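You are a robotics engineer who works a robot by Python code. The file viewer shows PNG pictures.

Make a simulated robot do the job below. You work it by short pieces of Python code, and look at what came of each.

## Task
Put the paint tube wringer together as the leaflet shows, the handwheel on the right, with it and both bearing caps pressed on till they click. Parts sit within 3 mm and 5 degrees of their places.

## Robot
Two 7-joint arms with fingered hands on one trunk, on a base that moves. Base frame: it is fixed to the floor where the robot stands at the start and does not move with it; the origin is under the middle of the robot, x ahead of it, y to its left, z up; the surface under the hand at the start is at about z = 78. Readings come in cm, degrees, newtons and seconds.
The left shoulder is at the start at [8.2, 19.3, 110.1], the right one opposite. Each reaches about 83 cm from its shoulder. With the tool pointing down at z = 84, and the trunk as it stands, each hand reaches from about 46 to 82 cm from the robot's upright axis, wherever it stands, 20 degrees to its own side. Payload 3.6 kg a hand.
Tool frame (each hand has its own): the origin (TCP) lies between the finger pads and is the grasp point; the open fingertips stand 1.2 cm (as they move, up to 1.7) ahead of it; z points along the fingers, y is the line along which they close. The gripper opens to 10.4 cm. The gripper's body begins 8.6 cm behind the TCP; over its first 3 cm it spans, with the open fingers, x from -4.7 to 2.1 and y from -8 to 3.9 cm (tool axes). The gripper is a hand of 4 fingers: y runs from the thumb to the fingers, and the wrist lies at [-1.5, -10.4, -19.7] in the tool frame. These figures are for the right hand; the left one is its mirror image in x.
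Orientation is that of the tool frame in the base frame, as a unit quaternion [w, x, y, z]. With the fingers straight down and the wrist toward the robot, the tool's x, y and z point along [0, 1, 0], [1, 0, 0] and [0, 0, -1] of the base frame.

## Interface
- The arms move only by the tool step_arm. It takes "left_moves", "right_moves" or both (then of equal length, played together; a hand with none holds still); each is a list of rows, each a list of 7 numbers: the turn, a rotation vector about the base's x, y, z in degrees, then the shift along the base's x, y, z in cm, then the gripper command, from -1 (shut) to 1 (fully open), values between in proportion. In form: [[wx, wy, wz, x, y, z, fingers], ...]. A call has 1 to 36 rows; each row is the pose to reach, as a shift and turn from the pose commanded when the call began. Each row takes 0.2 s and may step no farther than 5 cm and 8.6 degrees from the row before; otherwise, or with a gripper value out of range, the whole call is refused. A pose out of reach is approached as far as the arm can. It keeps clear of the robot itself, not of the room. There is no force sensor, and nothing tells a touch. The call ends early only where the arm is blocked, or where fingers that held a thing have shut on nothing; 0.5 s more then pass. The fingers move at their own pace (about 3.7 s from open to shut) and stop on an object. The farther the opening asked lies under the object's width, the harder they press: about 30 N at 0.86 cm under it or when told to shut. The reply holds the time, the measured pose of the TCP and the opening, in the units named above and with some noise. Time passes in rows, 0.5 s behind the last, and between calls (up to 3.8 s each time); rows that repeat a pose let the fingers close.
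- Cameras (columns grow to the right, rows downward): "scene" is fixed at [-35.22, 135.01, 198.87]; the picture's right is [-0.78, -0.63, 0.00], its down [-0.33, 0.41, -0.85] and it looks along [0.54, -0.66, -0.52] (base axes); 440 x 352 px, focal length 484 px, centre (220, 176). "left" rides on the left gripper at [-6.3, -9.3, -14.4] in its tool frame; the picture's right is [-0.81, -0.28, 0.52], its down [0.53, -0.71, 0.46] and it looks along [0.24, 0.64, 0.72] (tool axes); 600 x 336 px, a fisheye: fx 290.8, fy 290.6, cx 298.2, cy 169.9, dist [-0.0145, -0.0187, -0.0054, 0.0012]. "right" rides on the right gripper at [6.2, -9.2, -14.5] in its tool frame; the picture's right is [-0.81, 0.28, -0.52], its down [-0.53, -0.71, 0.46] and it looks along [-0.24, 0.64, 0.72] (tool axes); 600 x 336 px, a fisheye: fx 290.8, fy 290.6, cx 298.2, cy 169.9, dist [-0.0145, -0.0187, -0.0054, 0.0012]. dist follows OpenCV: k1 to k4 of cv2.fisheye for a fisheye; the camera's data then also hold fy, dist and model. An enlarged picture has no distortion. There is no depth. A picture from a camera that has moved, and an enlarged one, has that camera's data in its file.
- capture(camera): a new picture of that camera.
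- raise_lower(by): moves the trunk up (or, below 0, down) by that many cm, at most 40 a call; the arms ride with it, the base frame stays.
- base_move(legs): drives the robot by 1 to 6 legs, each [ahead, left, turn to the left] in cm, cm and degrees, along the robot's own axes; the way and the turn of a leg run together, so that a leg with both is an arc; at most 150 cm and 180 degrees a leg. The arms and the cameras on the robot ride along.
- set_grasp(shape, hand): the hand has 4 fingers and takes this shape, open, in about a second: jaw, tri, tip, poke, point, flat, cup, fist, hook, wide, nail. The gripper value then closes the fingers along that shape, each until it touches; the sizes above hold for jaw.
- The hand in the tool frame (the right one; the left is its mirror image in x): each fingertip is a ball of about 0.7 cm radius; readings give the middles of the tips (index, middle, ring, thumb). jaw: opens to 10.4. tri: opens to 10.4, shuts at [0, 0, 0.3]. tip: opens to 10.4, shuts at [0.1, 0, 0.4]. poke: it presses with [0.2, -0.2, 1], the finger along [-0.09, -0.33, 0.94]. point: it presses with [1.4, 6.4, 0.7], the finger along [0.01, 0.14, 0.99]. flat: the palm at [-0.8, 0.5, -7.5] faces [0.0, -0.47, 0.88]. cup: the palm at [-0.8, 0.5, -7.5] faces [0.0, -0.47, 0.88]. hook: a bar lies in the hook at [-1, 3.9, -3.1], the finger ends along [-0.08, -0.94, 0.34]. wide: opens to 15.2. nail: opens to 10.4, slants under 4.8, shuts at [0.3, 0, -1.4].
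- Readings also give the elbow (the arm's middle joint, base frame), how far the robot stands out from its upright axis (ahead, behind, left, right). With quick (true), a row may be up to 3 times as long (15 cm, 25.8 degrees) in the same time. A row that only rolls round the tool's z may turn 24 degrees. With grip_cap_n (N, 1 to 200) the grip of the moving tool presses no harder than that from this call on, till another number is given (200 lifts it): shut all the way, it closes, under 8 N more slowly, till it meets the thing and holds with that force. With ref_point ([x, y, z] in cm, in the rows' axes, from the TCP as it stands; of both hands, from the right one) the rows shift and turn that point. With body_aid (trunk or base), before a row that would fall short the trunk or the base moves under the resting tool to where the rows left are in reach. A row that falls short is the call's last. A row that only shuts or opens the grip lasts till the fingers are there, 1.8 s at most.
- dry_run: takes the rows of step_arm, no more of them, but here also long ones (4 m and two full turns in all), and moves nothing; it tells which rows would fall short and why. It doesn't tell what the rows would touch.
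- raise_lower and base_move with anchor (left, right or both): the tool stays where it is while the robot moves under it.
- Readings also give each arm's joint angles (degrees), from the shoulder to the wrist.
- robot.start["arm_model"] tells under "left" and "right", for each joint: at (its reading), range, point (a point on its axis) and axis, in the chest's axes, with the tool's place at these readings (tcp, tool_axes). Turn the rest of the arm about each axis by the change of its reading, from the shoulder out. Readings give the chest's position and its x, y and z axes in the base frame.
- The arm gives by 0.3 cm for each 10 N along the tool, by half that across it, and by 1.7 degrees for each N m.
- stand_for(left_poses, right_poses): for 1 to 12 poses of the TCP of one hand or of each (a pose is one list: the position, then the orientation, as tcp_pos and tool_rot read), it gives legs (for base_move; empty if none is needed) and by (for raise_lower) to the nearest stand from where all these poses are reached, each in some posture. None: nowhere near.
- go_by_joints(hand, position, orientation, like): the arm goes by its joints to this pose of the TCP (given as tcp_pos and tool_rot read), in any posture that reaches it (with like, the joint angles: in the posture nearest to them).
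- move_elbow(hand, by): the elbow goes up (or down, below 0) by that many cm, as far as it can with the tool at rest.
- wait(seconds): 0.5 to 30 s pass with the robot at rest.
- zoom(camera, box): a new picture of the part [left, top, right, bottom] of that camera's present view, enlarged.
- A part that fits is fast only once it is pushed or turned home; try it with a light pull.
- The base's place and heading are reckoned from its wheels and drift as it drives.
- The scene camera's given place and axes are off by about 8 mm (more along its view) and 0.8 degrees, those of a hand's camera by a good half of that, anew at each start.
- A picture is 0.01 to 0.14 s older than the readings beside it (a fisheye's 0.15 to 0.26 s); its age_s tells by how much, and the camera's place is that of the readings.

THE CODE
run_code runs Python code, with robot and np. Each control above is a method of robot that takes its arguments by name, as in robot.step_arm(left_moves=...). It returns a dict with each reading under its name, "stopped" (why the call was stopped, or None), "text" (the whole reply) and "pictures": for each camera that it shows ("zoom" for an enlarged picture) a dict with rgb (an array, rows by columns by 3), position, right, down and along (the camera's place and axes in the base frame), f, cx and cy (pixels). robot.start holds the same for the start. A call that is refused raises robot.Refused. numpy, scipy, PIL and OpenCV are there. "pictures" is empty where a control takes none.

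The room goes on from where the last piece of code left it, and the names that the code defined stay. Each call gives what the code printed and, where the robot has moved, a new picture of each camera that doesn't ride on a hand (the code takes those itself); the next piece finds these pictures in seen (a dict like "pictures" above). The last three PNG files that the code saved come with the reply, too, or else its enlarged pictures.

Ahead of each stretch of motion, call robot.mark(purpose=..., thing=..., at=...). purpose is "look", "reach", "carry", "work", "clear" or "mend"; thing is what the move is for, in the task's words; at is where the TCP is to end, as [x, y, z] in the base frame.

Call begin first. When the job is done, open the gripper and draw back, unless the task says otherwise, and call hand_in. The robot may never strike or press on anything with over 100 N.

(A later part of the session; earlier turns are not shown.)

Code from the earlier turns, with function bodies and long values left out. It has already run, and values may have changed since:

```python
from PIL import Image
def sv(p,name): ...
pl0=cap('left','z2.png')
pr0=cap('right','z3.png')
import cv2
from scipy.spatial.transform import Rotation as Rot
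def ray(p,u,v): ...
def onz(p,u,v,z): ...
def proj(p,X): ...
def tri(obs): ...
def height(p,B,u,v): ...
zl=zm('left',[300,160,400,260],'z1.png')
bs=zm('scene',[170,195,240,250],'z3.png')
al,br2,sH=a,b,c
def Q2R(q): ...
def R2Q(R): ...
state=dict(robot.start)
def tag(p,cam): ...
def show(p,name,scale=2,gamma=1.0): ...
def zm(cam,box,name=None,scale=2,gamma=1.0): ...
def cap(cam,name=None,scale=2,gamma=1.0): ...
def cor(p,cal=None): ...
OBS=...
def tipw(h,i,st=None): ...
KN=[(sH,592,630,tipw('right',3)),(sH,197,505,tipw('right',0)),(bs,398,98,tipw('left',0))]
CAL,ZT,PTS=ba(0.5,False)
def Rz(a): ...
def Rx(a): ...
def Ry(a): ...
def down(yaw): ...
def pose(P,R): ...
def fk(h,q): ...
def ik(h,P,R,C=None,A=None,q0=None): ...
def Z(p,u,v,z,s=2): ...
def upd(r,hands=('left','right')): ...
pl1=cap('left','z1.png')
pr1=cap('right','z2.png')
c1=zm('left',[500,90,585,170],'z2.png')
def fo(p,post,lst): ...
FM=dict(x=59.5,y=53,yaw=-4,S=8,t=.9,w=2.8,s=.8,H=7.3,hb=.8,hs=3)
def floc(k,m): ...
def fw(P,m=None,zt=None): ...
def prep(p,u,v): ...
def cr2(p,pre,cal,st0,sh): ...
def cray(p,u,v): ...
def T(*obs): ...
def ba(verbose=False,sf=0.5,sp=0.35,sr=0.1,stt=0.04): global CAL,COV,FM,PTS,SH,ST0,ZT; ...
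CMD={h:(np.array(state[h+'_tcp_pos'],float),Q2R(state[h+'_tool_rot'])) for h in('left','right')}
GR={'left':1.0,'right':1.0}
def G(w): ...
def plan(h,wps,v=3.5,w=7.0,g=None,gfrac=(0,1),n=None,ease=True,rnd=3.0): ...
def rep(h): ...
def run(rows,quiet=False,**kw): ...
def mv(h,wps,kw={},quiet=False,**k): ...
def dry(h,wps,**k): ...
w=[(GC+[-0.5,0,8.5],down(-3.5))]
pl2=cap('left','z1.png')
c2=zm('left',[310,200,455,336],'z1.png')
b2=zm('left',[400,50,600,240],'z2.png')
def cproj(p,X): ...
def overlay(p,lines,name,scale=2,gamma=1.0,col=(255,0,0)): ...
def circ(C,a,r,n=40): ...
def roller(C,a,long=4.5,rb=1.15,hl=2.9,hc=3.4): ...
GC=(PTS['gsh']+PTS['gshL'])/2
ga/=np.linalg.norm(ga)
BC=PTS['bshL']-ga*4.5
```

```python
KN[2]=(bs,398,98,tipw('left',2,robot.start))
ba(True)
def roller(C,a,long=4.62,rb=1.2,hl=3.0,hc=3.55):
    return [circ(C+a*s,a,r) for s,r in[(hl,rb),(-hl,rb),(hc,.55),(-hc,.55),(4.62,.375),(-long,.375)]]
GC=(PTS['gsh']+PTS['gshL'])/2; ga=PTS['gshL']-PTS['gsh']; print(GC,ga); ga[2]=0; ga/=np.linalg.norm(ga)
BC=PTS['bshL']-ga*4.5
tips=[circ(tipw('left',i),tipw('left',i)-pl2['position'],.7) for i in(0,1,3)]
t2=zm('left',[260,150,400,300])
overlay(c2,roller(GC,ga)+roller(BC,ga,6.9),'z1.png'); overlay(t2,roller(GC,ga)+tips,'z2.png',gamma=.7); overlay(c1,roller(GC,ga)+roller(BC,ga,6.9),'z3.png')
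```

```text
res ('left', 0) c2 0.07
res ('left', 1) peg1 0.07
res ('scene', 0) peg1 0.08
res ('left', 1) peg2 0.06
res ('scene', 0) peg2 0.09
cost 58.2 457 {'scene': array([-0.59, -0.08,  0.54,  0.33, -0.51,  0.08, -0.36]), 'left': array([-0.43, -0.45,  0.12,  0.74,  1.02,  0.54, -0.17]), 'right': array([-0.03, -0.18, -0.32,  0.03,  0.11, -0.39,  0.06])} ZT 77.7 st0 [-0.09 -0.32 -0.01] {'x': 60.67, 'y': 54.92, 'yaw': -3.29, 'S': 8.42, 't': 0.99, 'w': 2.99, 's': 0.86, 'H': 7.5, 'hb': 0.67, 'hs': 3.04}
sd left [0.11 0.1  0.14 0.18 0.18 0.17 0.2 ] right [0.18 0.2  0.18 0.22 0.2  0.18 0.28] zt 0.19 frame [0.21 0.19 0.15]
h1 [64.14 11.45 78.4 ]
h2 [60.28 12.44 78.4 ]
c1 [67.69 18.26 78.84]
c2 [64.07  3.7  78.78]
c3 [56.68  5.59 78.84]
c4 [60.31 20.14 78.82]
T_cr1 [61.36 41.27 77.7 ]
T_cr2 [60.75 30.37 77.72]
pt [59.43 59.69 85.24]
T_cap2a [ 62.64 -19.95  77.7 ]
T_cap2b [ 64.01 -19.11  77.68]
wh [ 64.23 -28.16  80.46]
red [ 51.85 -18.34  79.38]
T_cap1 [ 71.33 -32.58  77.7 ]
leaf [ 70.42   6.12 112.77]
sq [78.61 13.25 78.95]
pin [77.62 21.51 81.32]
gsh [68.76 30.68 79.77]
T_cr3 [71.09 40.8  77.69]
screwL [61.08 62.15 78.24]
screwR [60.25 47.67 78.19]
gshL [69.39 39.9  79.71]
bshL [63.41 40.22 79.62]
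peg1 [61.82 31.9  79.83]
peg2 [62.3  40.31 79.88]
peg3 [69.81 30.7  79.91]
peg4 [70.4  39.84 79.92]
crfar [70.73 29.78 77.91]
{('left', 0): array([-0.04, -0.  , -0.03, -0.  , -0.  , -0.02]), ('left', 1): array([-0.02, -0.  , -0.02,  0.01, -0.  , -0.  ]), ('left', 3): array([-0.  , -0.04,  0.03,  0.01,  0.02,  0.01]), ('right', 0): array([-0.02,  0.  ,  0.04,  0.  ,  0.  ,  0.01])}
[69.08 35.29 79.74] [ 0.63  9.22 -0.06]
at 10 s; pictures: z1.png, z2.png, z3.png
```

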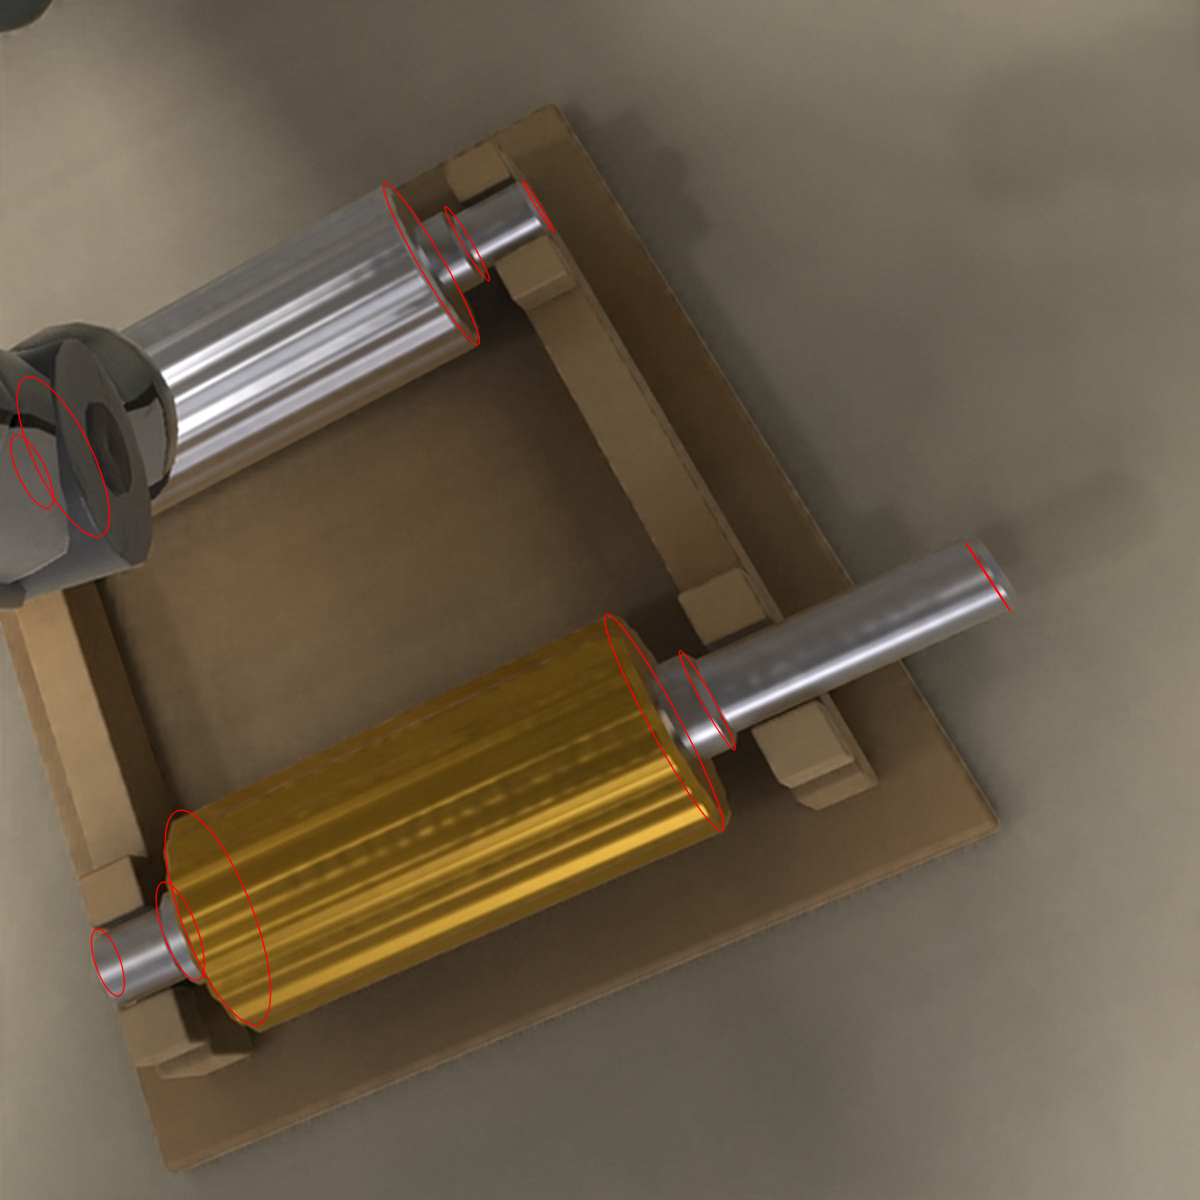

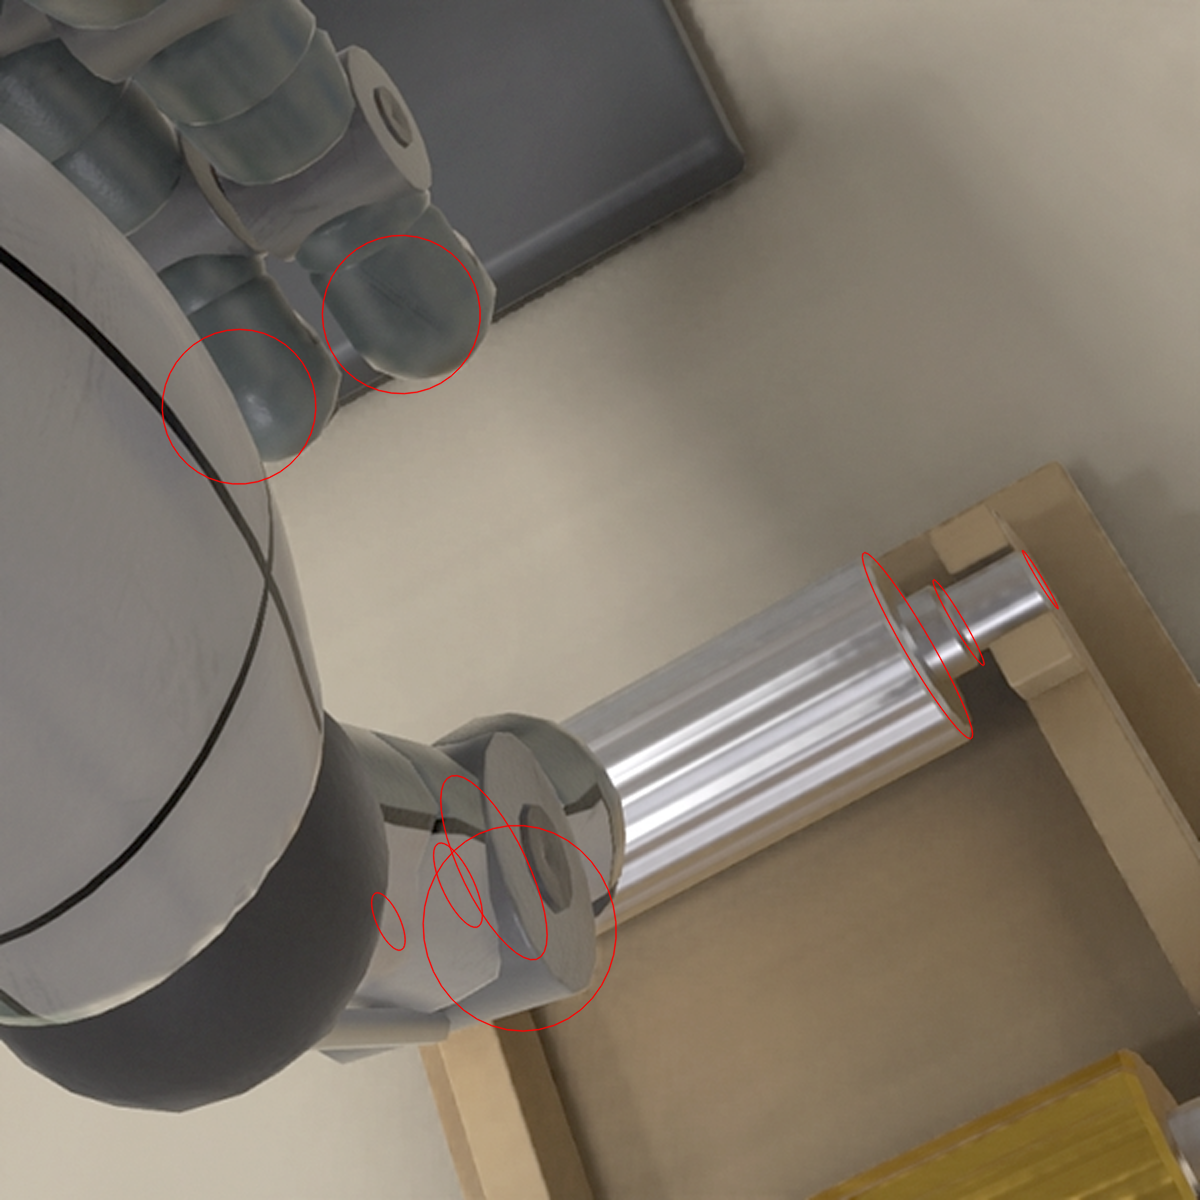

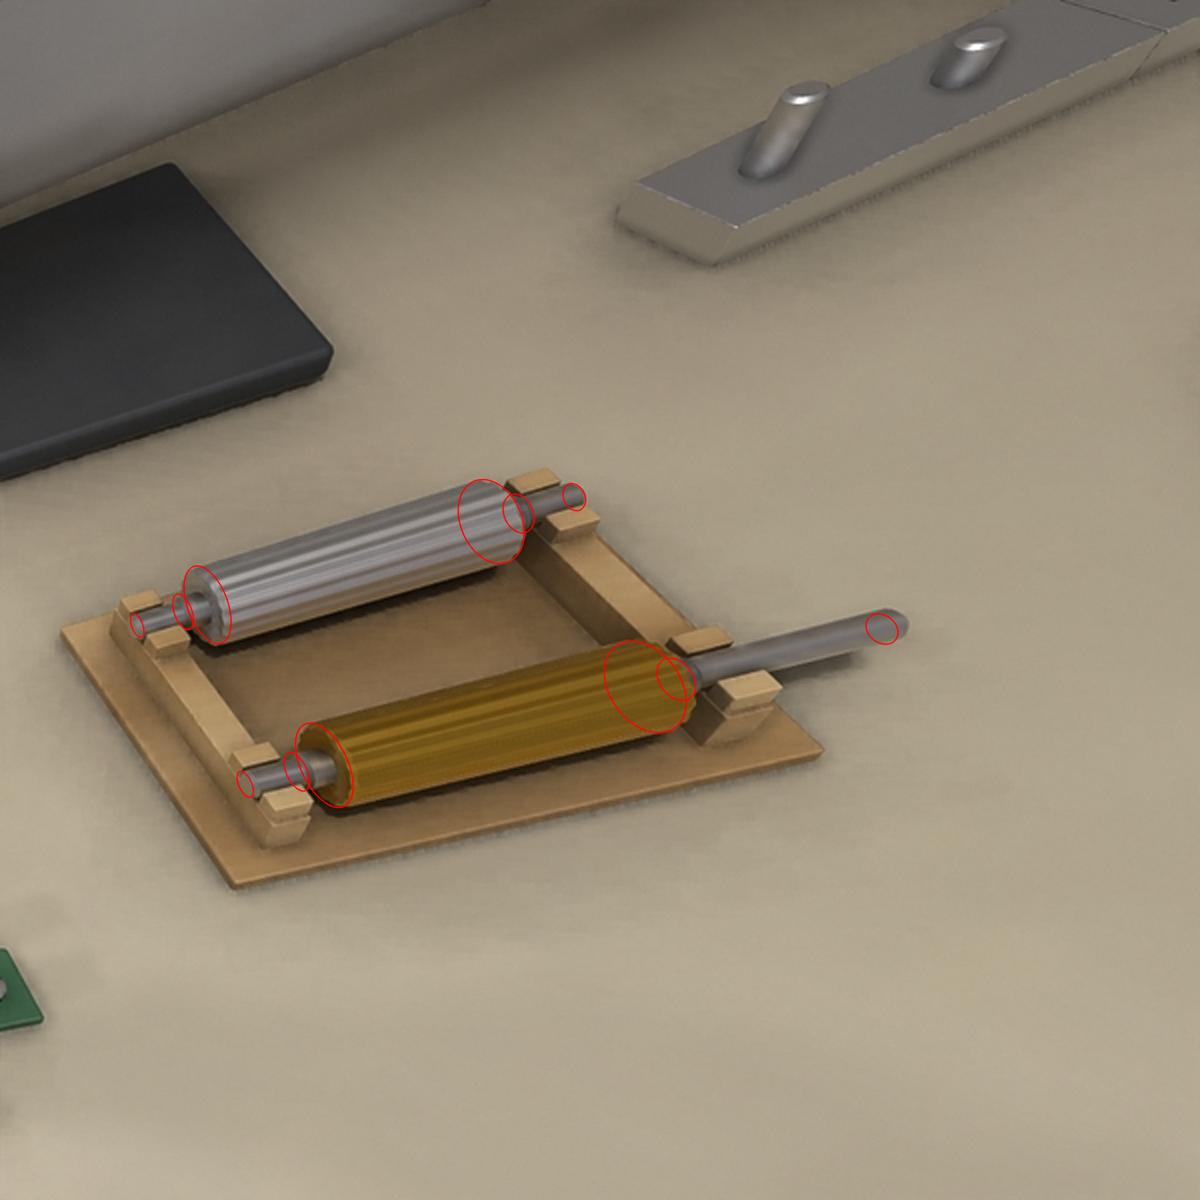

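```python
r=robot.capture(camera='left'); print(r['text']); print([k for k in r])
for i in(0,1,3): print(i,proj(t2,tipw('left',i))*2,cproj(t2,tipw('left',i))*2)
print(t2['Rt'].T@(t2['position']-state['left_tcp_pos']))
sL=zm('scene',[165,205,215,245])
overlay(sL,[circ(tipw('left',i),tipw('left',i)-sL['position'],.7) for i in(0,1,2,3)],'z1.png',gamma=.7)
tr=zm('right',[230,120,390,336])
overlay(tr,[circ(tipw('right',i),tipw('right',i)-tr['position'],.7) for i in(0,1,2,3)],'z2.png',gamma=.7)
overlay(sH,[circ(tipw('right',i,robot.start),tipw('right',i,robot.start)-sH['position'],.7) for i in(0,1,2,3)],'z3.png',gamma=.7)
```

```text
taken
['stopped', 'text', 'taken', 'pictures']
0 [[337.11 276.06]] [[401.32 314.32]]
1 [[187.65 363.56]] [[239.27 406.41]]
3 [[435.18 834.95]] [[519.48 926.69]]
[ -6.32  -9.17 -14.44]
at 10 s; pictures: z1.png, z2.png, z3.png
```

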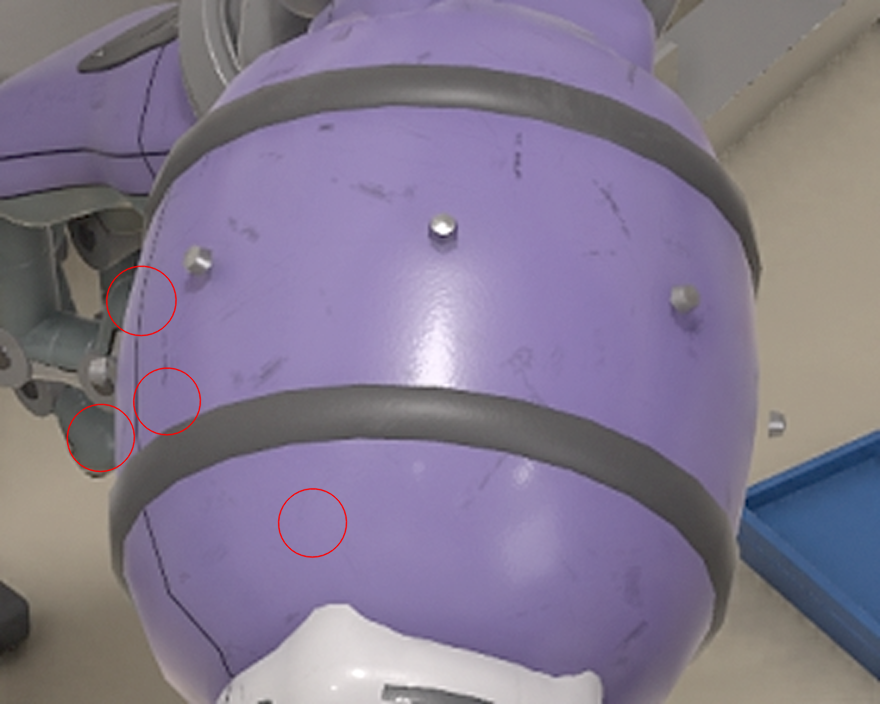

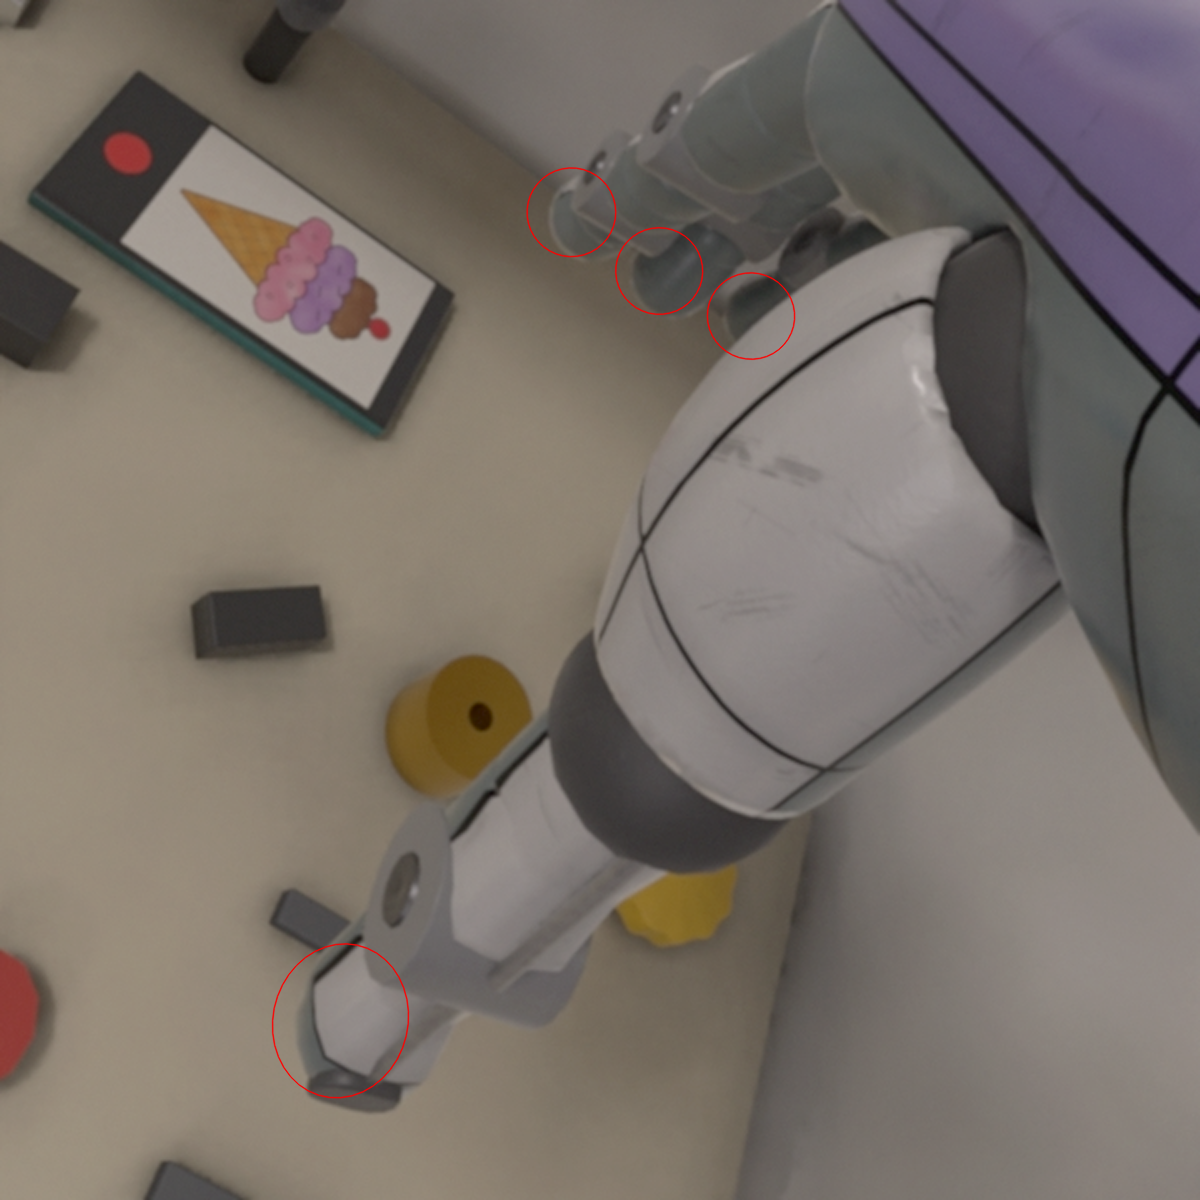

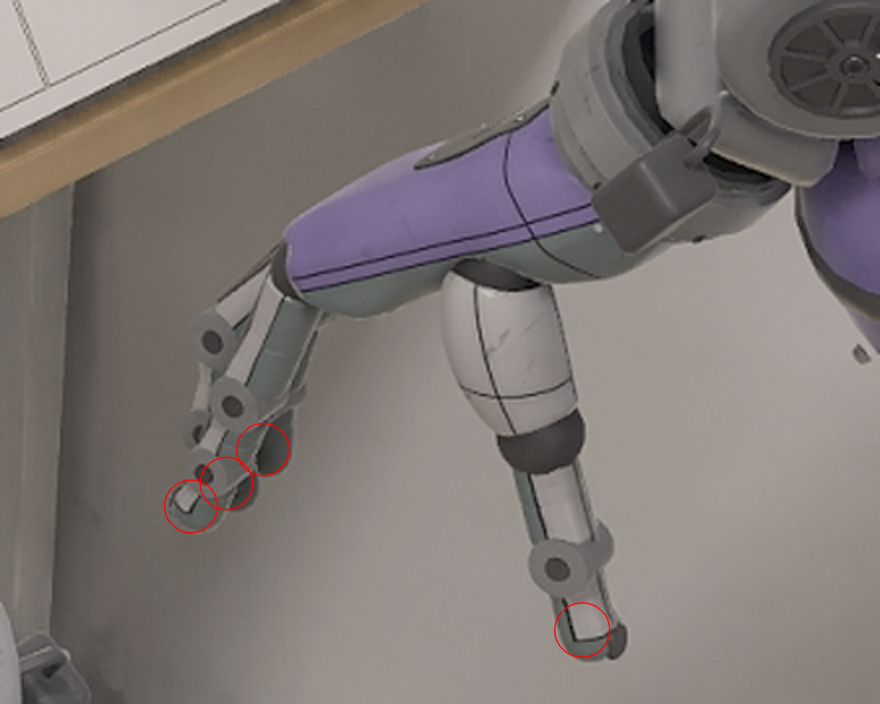

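```python
def camR(p): return np.array([p['right'],p['down'],p['along']]).T
NOM={}
for h,ps in(('left',(pl0,pl1)),('right',(pr0,pr1))):
    offs=[p['Rt'].T@(p['position']-p['st'][h+'_tcp_pos']) for p in ps]; print(offs)
    NOM[h]=(np.mean(offs,0),Rot.from_matrix([p['Rt'].T@camR(p) for p in ps]).mean().as_matrix())
def toolof(p):
    o,Rc=NOM[p['cam']]; R=Rot.from_matrix(camR(p)@Rc.T).as_matrix(); return p['position']-R@o,R
for p in (pl2,c2,t2):
    P,R=toolof(p); print(P,Rot.from_matrix(R@CMD['left'][1].T).as_rotvec(degrees=True))
def tipc(p,i):
    P,R=toolof(p); return P+R@np.array(p['st'][p['cam']+'_fingertips'][i])
KN=KN[:3]
for _ in range(3):
    KN+=[(t2,410,297,tipc(t2,0)),(t2,258,380,tipc(t2,1)),(t2,508,828,tipc(t2,3)),(tr,593,217,tipc(tr,0)),(tr,675,275,tipc(tr,1)),(tr,366,1030,tipc(tr,3))]
KN.append((sL,100,442,tipc(t2,1)))
OBS['wh'].append((tr,481,716)); OBS['T_cap2a'].append((tr,196,659)); OBS['T_cap2b'].append((tr,191,606))
ba(False,sp=0.45)
GC=(PTS['gsh']+PTS['gshL'])/2; ga=PTS['gshL']-PTS['gsh']; print(GC,ga,PTS['bshL']); ga[2]=0; ga/=np.linalg.norm(ga)
for p,u,v,P in KN[:9]+KN[-1:]: print(p['cam'],cproj(p,P)[0]*2-[u,v])
```

```text
[array([ -6.41,  -9.34, -14.38]), array([ -6.31,  -9.19, -14.35])]
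[array([  6.32,  -9.1 , -14.51]), array([  6.19,  -9.16, -14.57])]
[67.33 34.61 89.93] [0.05 0.28 0.36]
[67.33 34.61 89.93] [0.05 0.28 0.36]
[67.33 34.61 89.93] [0.05 0.28 0.36]
res ('left', 0) c2 0.07
res ('left', 1) peg1 0.07
res ('scene', 0) peg1 0.08
res ('left', 1) peg2 0.06
res ('scene', 0) peg2 0.09
cost 62.9 529 {'scene': array([-0.59, -0.07,  0.59,  0.39, -0.79, -0.14, -0.05]), 'left': array([-0.46, -0.43,  0.05,  0.97,  0.8 ,  0.46, -0.15]), 'right': array([-0.07, -0.12, -0.44,  0.23,  0.01, -0.43,  0.07])} ZT 77.82 st0 [-0.17 -0.27 -0.09] {'x': 60.41, 'y': 55.13, 'yaw': -3.25, 'S': 8.41, 't': 0.99, 'w': 2.99, 's': 0.86, 'H': 7.51, 'hb': 0.68, 'hs': 3.05}
sd left [0.11 0.1  0.11 0.09 0.11 0.12 0.19] right [0.16 0.18 0.15 0.13 0.13 0.14 0.27] zt 0.15 frame [0.12 0.09 0.12]
[68.84 35.52 79.85] [ 0.63  9.21 -0.07] [63.17 40.45 79.73]
scene [-11.32  -2.37]
scene [-6.77 -0.89]
scene [-15.8   -6.58]
left [ -1.96 -15.59]
left [-10.66  -6.37]
left [18.07 50.76]
right [-5.32  3.86]
right [-0.37  4.2 ]
right [-0.62 -4.9 ]
scene [ -3.51 -11.33]
at 10 s; pictures: none, as the robot has not moved
```

```python
def meas(h):
    p=cap(h); P,R=toolof(p); P2=np.array(state[h+'_tcp_pos']); R2=Q2R(state[h+'_tool_rot'])
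    return (P+P2)/2,Rot.from_matrix([R,R2]).mean().as_matrix()
def err(h):
    P,R=meas(h); return P-CMD[h][0],Rot.from_matrix(R@CMD[h][1].T).as_rotvec(degrees=True)
CMD['left']=meas('left')
gp=np.array([68.8,35.42,80.08])
mv('left',[(gp+[0,0,4],down(-3.8)),(gp,down(-3.8))],v=2.0)
print(err('left'))
pl3=cap('left','z1.png'); g3=zm('left',[260,130,450,336],'z2.png',gamma=.8)
```

```text
left tcp [68.91 35.39 80.18] dP [ 0.11 -0.03  0.1 ] dR [-0.08 -0.08 -0.33] w 3.82 q [90.6, 17.1, -64.0, 88.4, 34.0, -74.3, 42.1] elbow [36.85, 56.47, 95.08] t 11.9 chest [16.24, 24.17, 111.29]
  tips [[-0.85, 2.59, 0.38], [0.93, 2.7, 0.41], [2.47, -0.7, -5.46], [-0.03, -2.84, 0.25]]
(array([0.1 , 0.01, 0.09]), array([-0.22, -0.07, -0.37]))
at 12 s; pictures: scene, z1.png, z2.png
```

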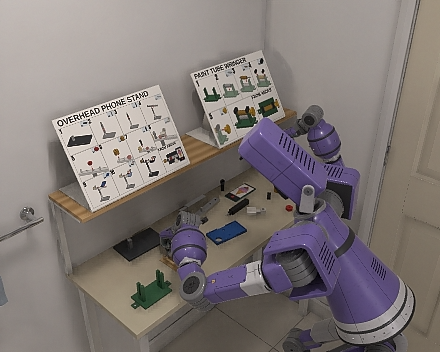

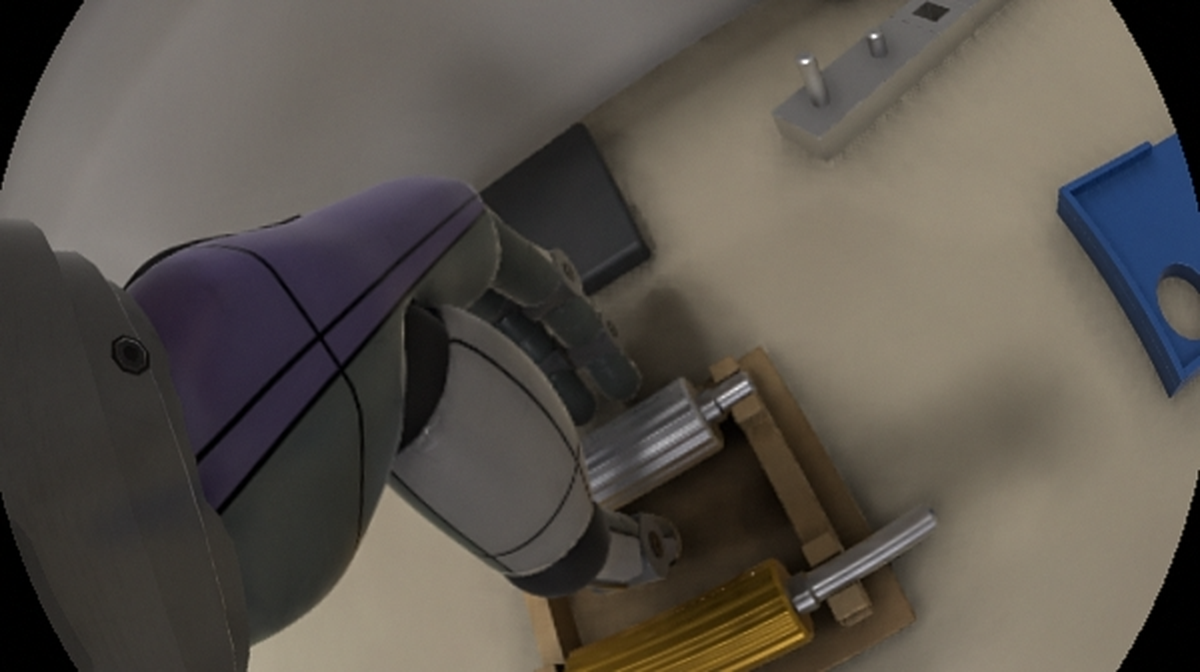

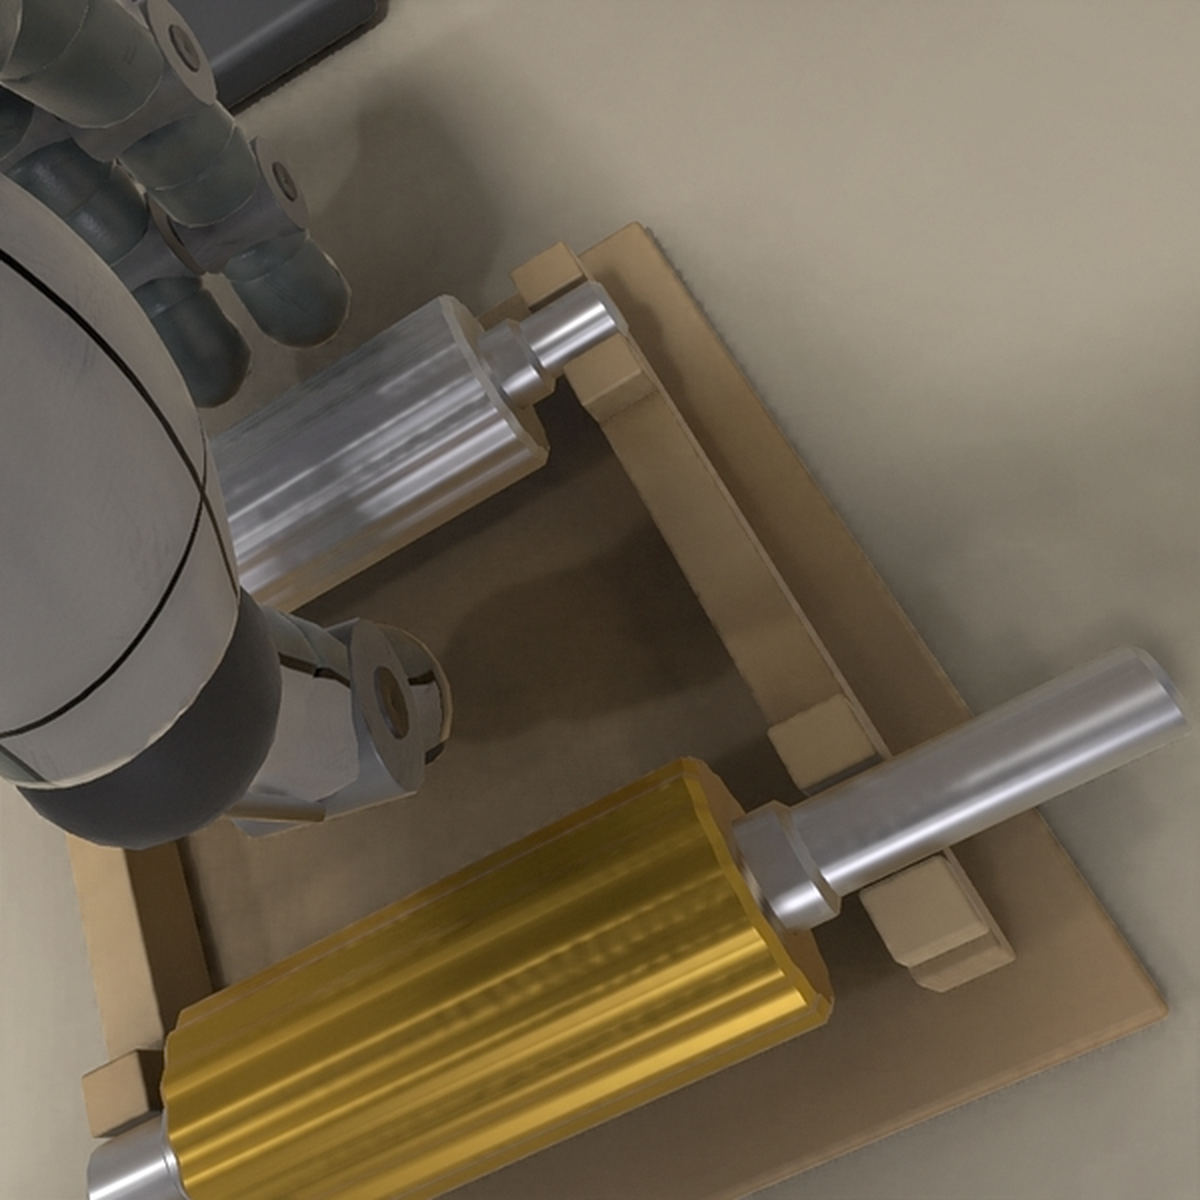

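```python
OBS['T_cr2'].append((g3,1167,1017)); OBS['peg1'].append((g3,900,966)); OBS['peg3'].append((g3,564,240)); OBS['crfar'].append((g3,637,221))
KN+=[(g3,290,288,tipc(g3,0)),(g3,375,700,tipc(g3,3))]*2
ba(False,sp=0.45)
GC=(PTS['gsh']+PTS['gshL'])/2; print(GC,PTS['bshL'])
def grip(h,w,n=1,**kw): return run({h:np.array([[0,0,0,0,0,0,G(w)]]*n,float)},**kw)
grip('left',0,2,grip_cap_n=15)
g4=zm('left',[260,130,450,336]); overlay(g4,roller(GC,ga),'z1.png',gamma=.8)
```

```text
res ('left', 0) c2 0.07
res ('left', 1) peg1 0.08
res ('left', 0) peg1 0.06
res ('scene', 0) peg1 0.08
res ('left', 1) peg2 0.06
res ('scene', 0) peg2 0.09
cost 68.7 559 {'scene': array([-0.58, -0.01,  0.6 ,  0.68, -1.06, -0.23,  0.2 ]), 'left': array([-0.39, -0.4 , -0.01,  0.95,  0.87,  0.46, -0.14]), 'right': array([-0.03, -0.12, -0.45,  0.23,  0.03, -0.42,  0.02])} ZT 77.75 st0 [-0.18 -0.24 -0.11] {'x': 60.41, 'y': 55.17, 'yaw': -3.24, 'S': 8.41, 't': 0.99, 'w': 2.99, 's': 0.86, 'H': 7.55, 'hb': 0.7, 'hs': 3.08}
sd left [0.1  0.09 0.11 0.07 0.1  0.12 0.18] right [0.16 0.18 0.15 0.13 0.13 0.13 0.27] zt 0.14 frame [0.11 0.09 0.12]
[68.86 35.56 79.78] [63.18 40.49 79.68]
left tcp [68.9  35.4  80.16] dP [ 0.1  -0.02  0.08] dR [-0.08 -0.08 -0.33] w 1.75 q [90.6, 17.1, -64.0, 88.4, 34.0, -74.3, 42.2] elbow [36.85, 56.47, 95.08] t 13.8 chest [16.24, 24.17, 111.28]
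  tips [[-0.85, 1.47, 0.34], [0.78, 1.57, 0.42], [2.49, -0.76, -6.29], [0.03, -1.64, 0.26]]
at 14 s; pictures: scene, z1.png
```

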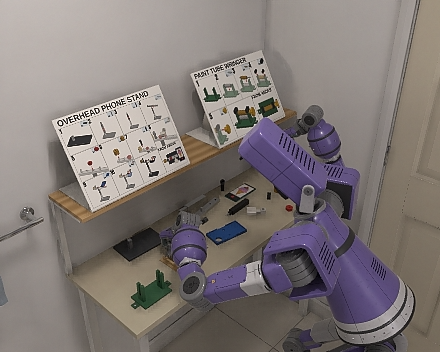

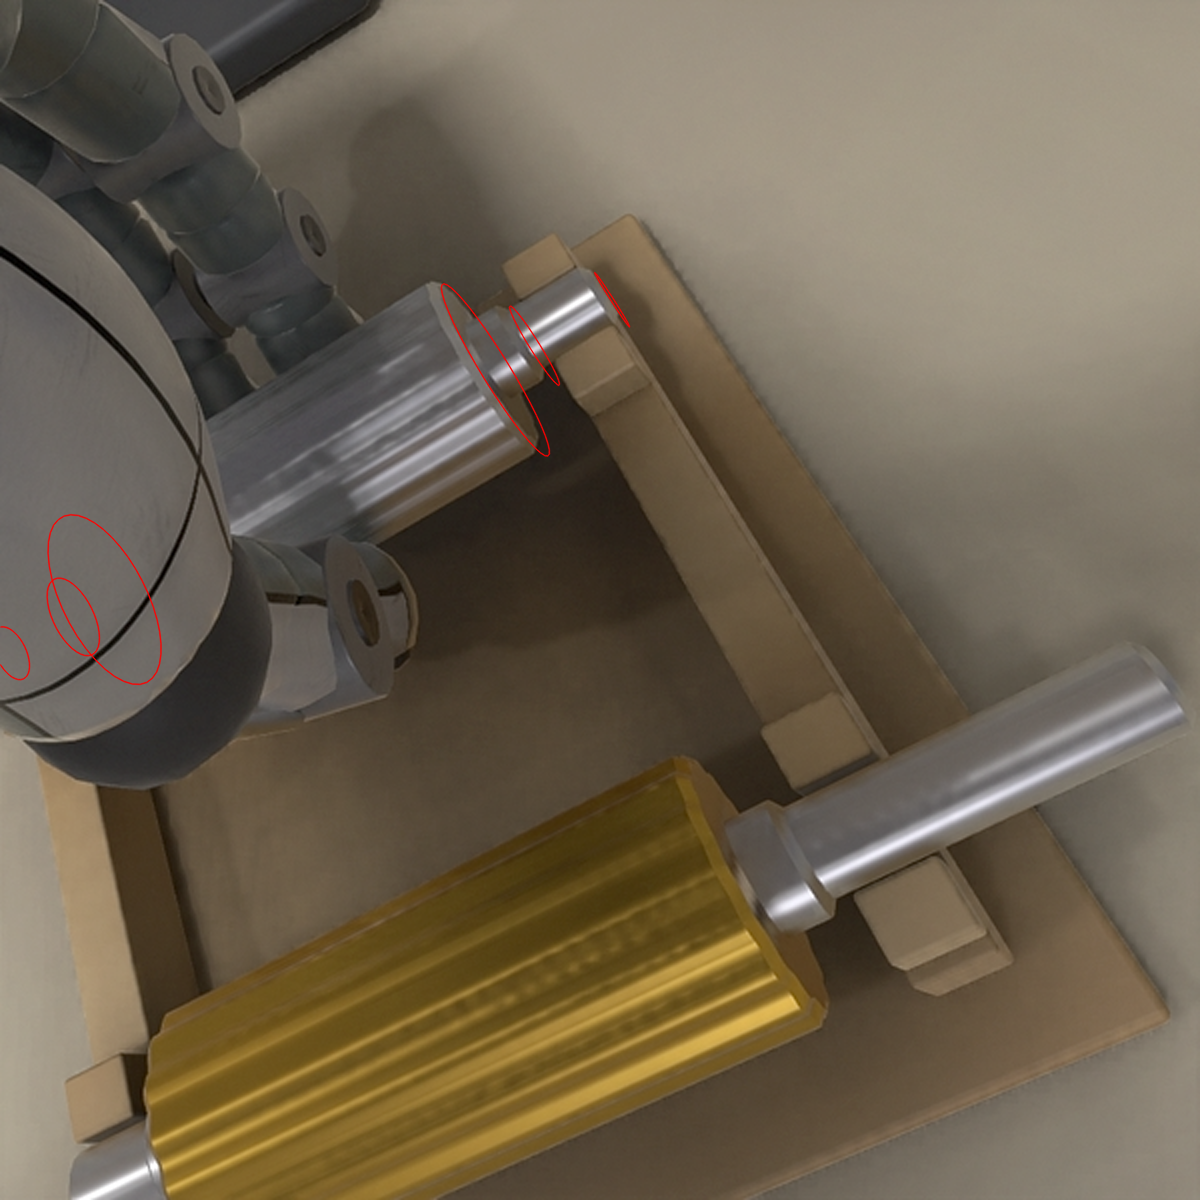

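```python
FC=np.array([FM['x'],FM['y'],0.])
robot.mark(purpose='carry',thing='grey roller',at=[60.3,55.0,81.6])
t=FC+[-0.12,-0.22,87.7]
w=[(gp+[0,0,5],down(-3.8)),([64,43,88.6],down(-3.3)),(t+[0,-3,0.6],down(-3.1)),(t,down(-3.1))]
mv('left',w,v=2.5,rnd=2.5)
print(err('left'))
pl5=cap('left','z1.png'); g5=zm('left',[260,160,440,336],'z2.png',gamma=.8); s5=zm('scene',[124,256,179,304],'z3.png',gamma=.8)
```

```text
left tcp [60.38 55.1  87.76] dP [0.09 0.15 0.06] dR [ 0.16 -0.   -0.22] w 0.49 q [88.0, 50.3, -49.5, 108.8, 54.9, -75.5, 29.2] elbow [25.45, 70.09, 99.82] t 16.8 chest [16.23, 24.18, 111.29]
  tips [[-0.88, 0.67, 0.37], [0.87, 0.31, 0.21], [2.46, -0.42, -6.6], [-0.06, -0.25, -0.02]]
(array([0.05, 0.1 , 0.13]), array([ 0.07, -0.05, -0.16]))
at 17 s; pictures: scene, z1.png, z2.png, z3.png
```

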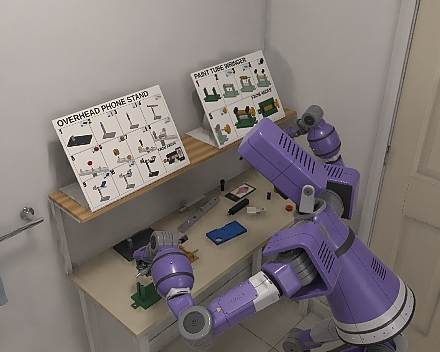

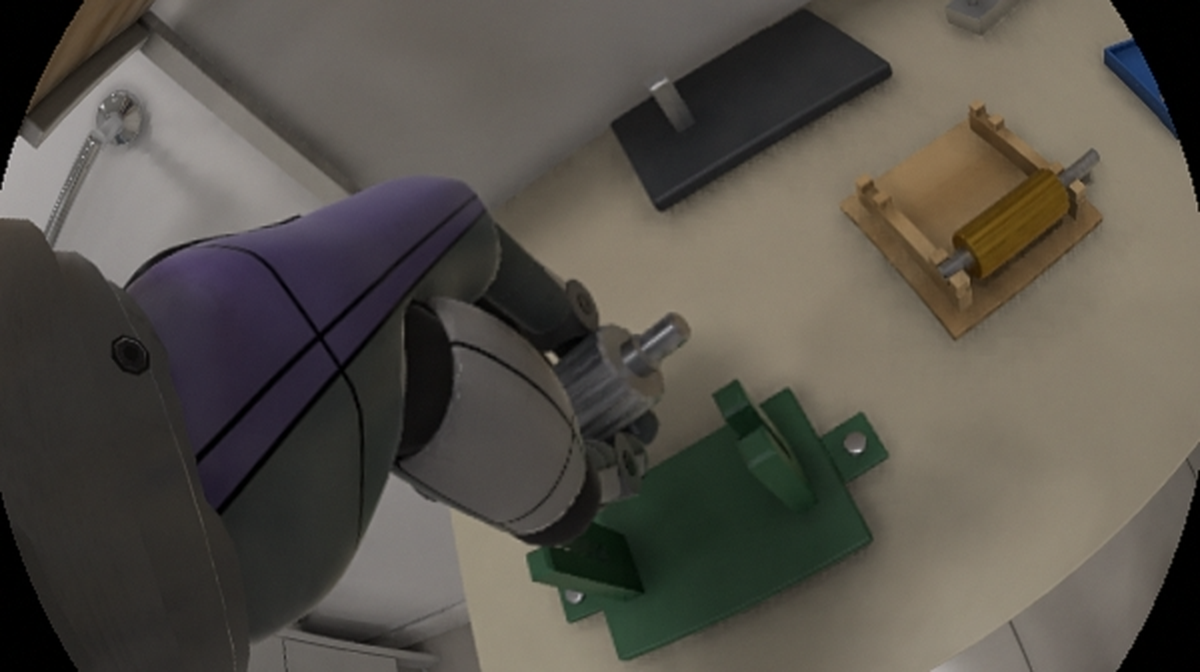

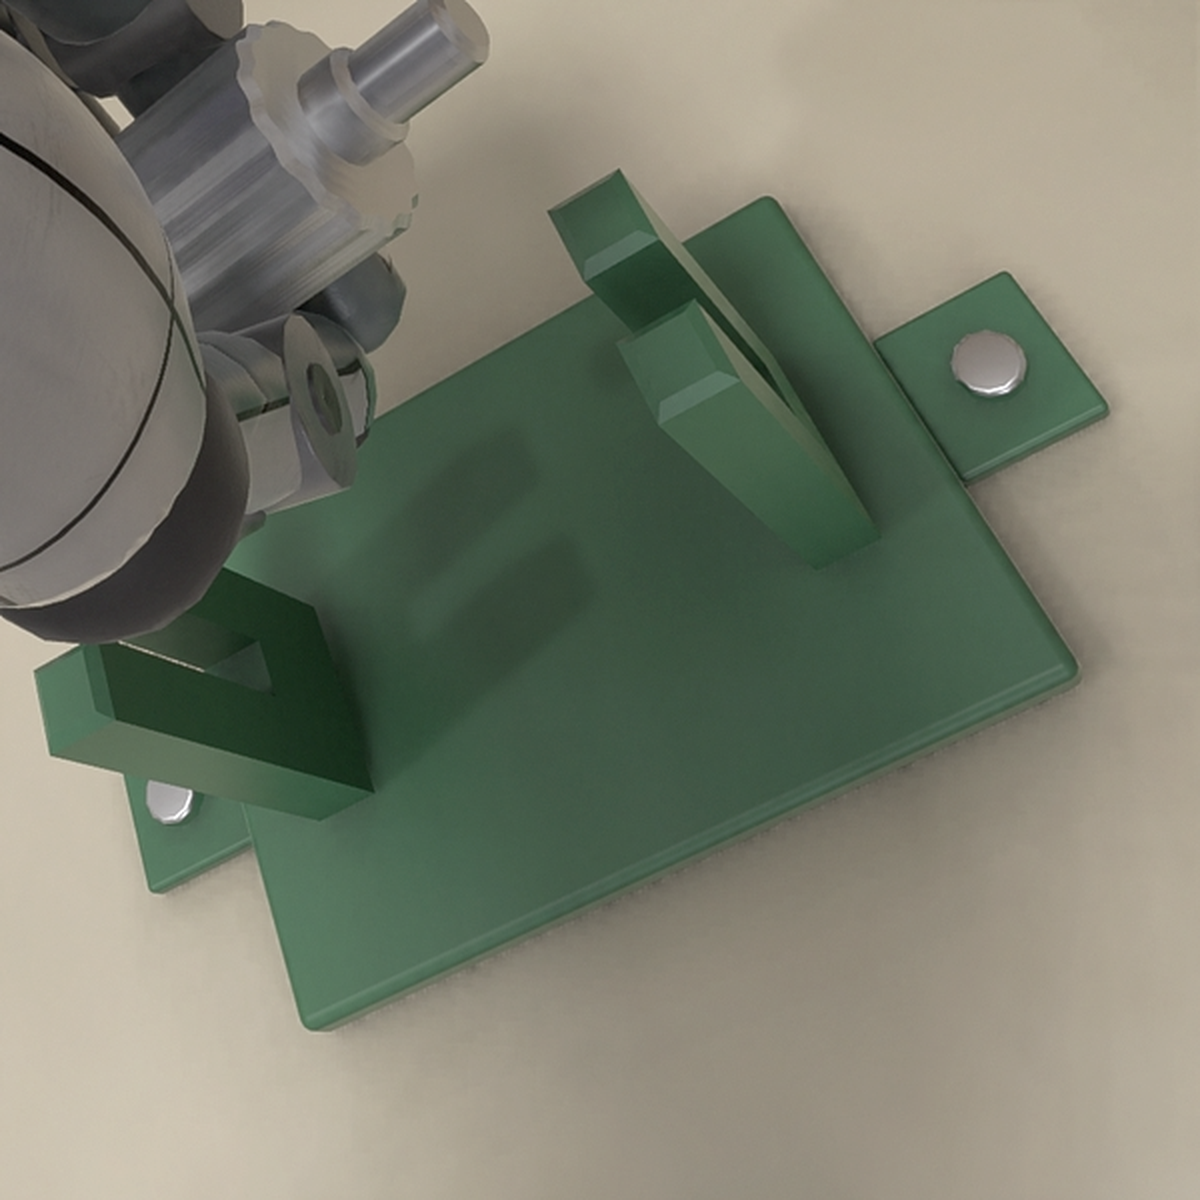

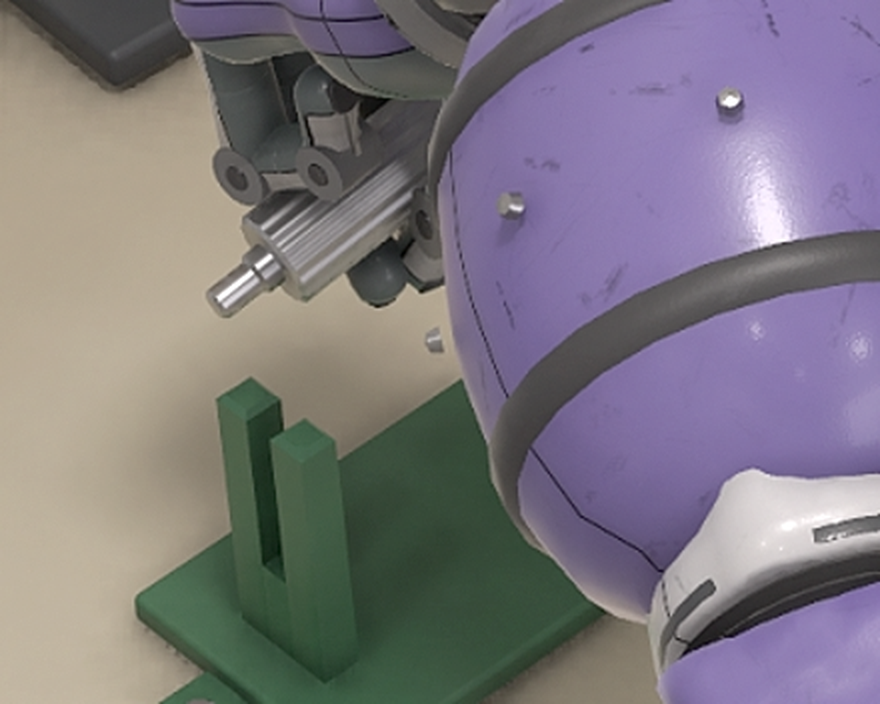

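```python
fo(g5,-1,[(-2,1,'H',658,425),(-2,-1,'H',739,379),(-1,1,'H',616,343),(-1,-1,'H',694,299),(1,1,'H',585,281),(1,-1,'H',659,238),(2,1,'H',548,211),(2,-1,'H',619,169),(-2,1,'hb',818,570),(-2,-1,'hb',881,537)])
fo(g5,1,[(-2,1,'H',51,755),(-2,-1,'H',119,719),(-1,1,'H',34,671),(-2,1,'hb',320,821),(-2,-1,'hb',375,792),(2,-1,'hb',314,606),(1,-1,'hs',258,640),(-1,-1,'hs',274,694)])
OBS['screwR'].append((g5,990,361))
ba(False,sp=0.45)
h5=zm('left',[265,140,355,230],'z1.png',gamma=.7); s6=zm('scene',[132,252,162,276],'z2.png',gamma=.7)
```

```text
res ('left', 0) c2 0.08
res ('left', 1) peg1 0.09
res ('scene', 0) peg1 0.09
res ('left', 1) peg2 0.08
res ('scene', 0) peg2 0.1
res ('left', 3) [64.59 34.73 89.63] 0.54
res ('left', 3) [64.59 34.73 89.63] 0.54
res ('left', 3) [64.59 34.73 89.63] 0.54
cost 116.8 622 {'scene': array([-0.55, -0.03,  0.52,  1.77, -1.83, -1.05,  1.46]), 'left': array([-0.53, -0.16, -0.01,  0.93,  1.13,  0.76,  0.45]), 'right': array([-0.07, -0.14, -0.24,  0.2 ,  0.13, -0.23,  0.12])} ZT 77.45 st0 [-0.23 -0.32 -0.06] {'x': 60.6, 'y': 55.44, 'yaw': -3.25, 'S': 8.42, 't': 1.0, 'w': 3.0, 's': 0.86, 'H': 7.72, 'hb': 0.85, 'hs': 3.28}
sd left [0.08 0.07 0.09 0.07 0.09 0.11 0.14] right [0.16 0.18 0.15 0.12 0.13 0.13 0.27] zt 0.13 frame [0.1  0.08 0.1 ]
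at 17 s; pictures: z1.png, z2.png
```

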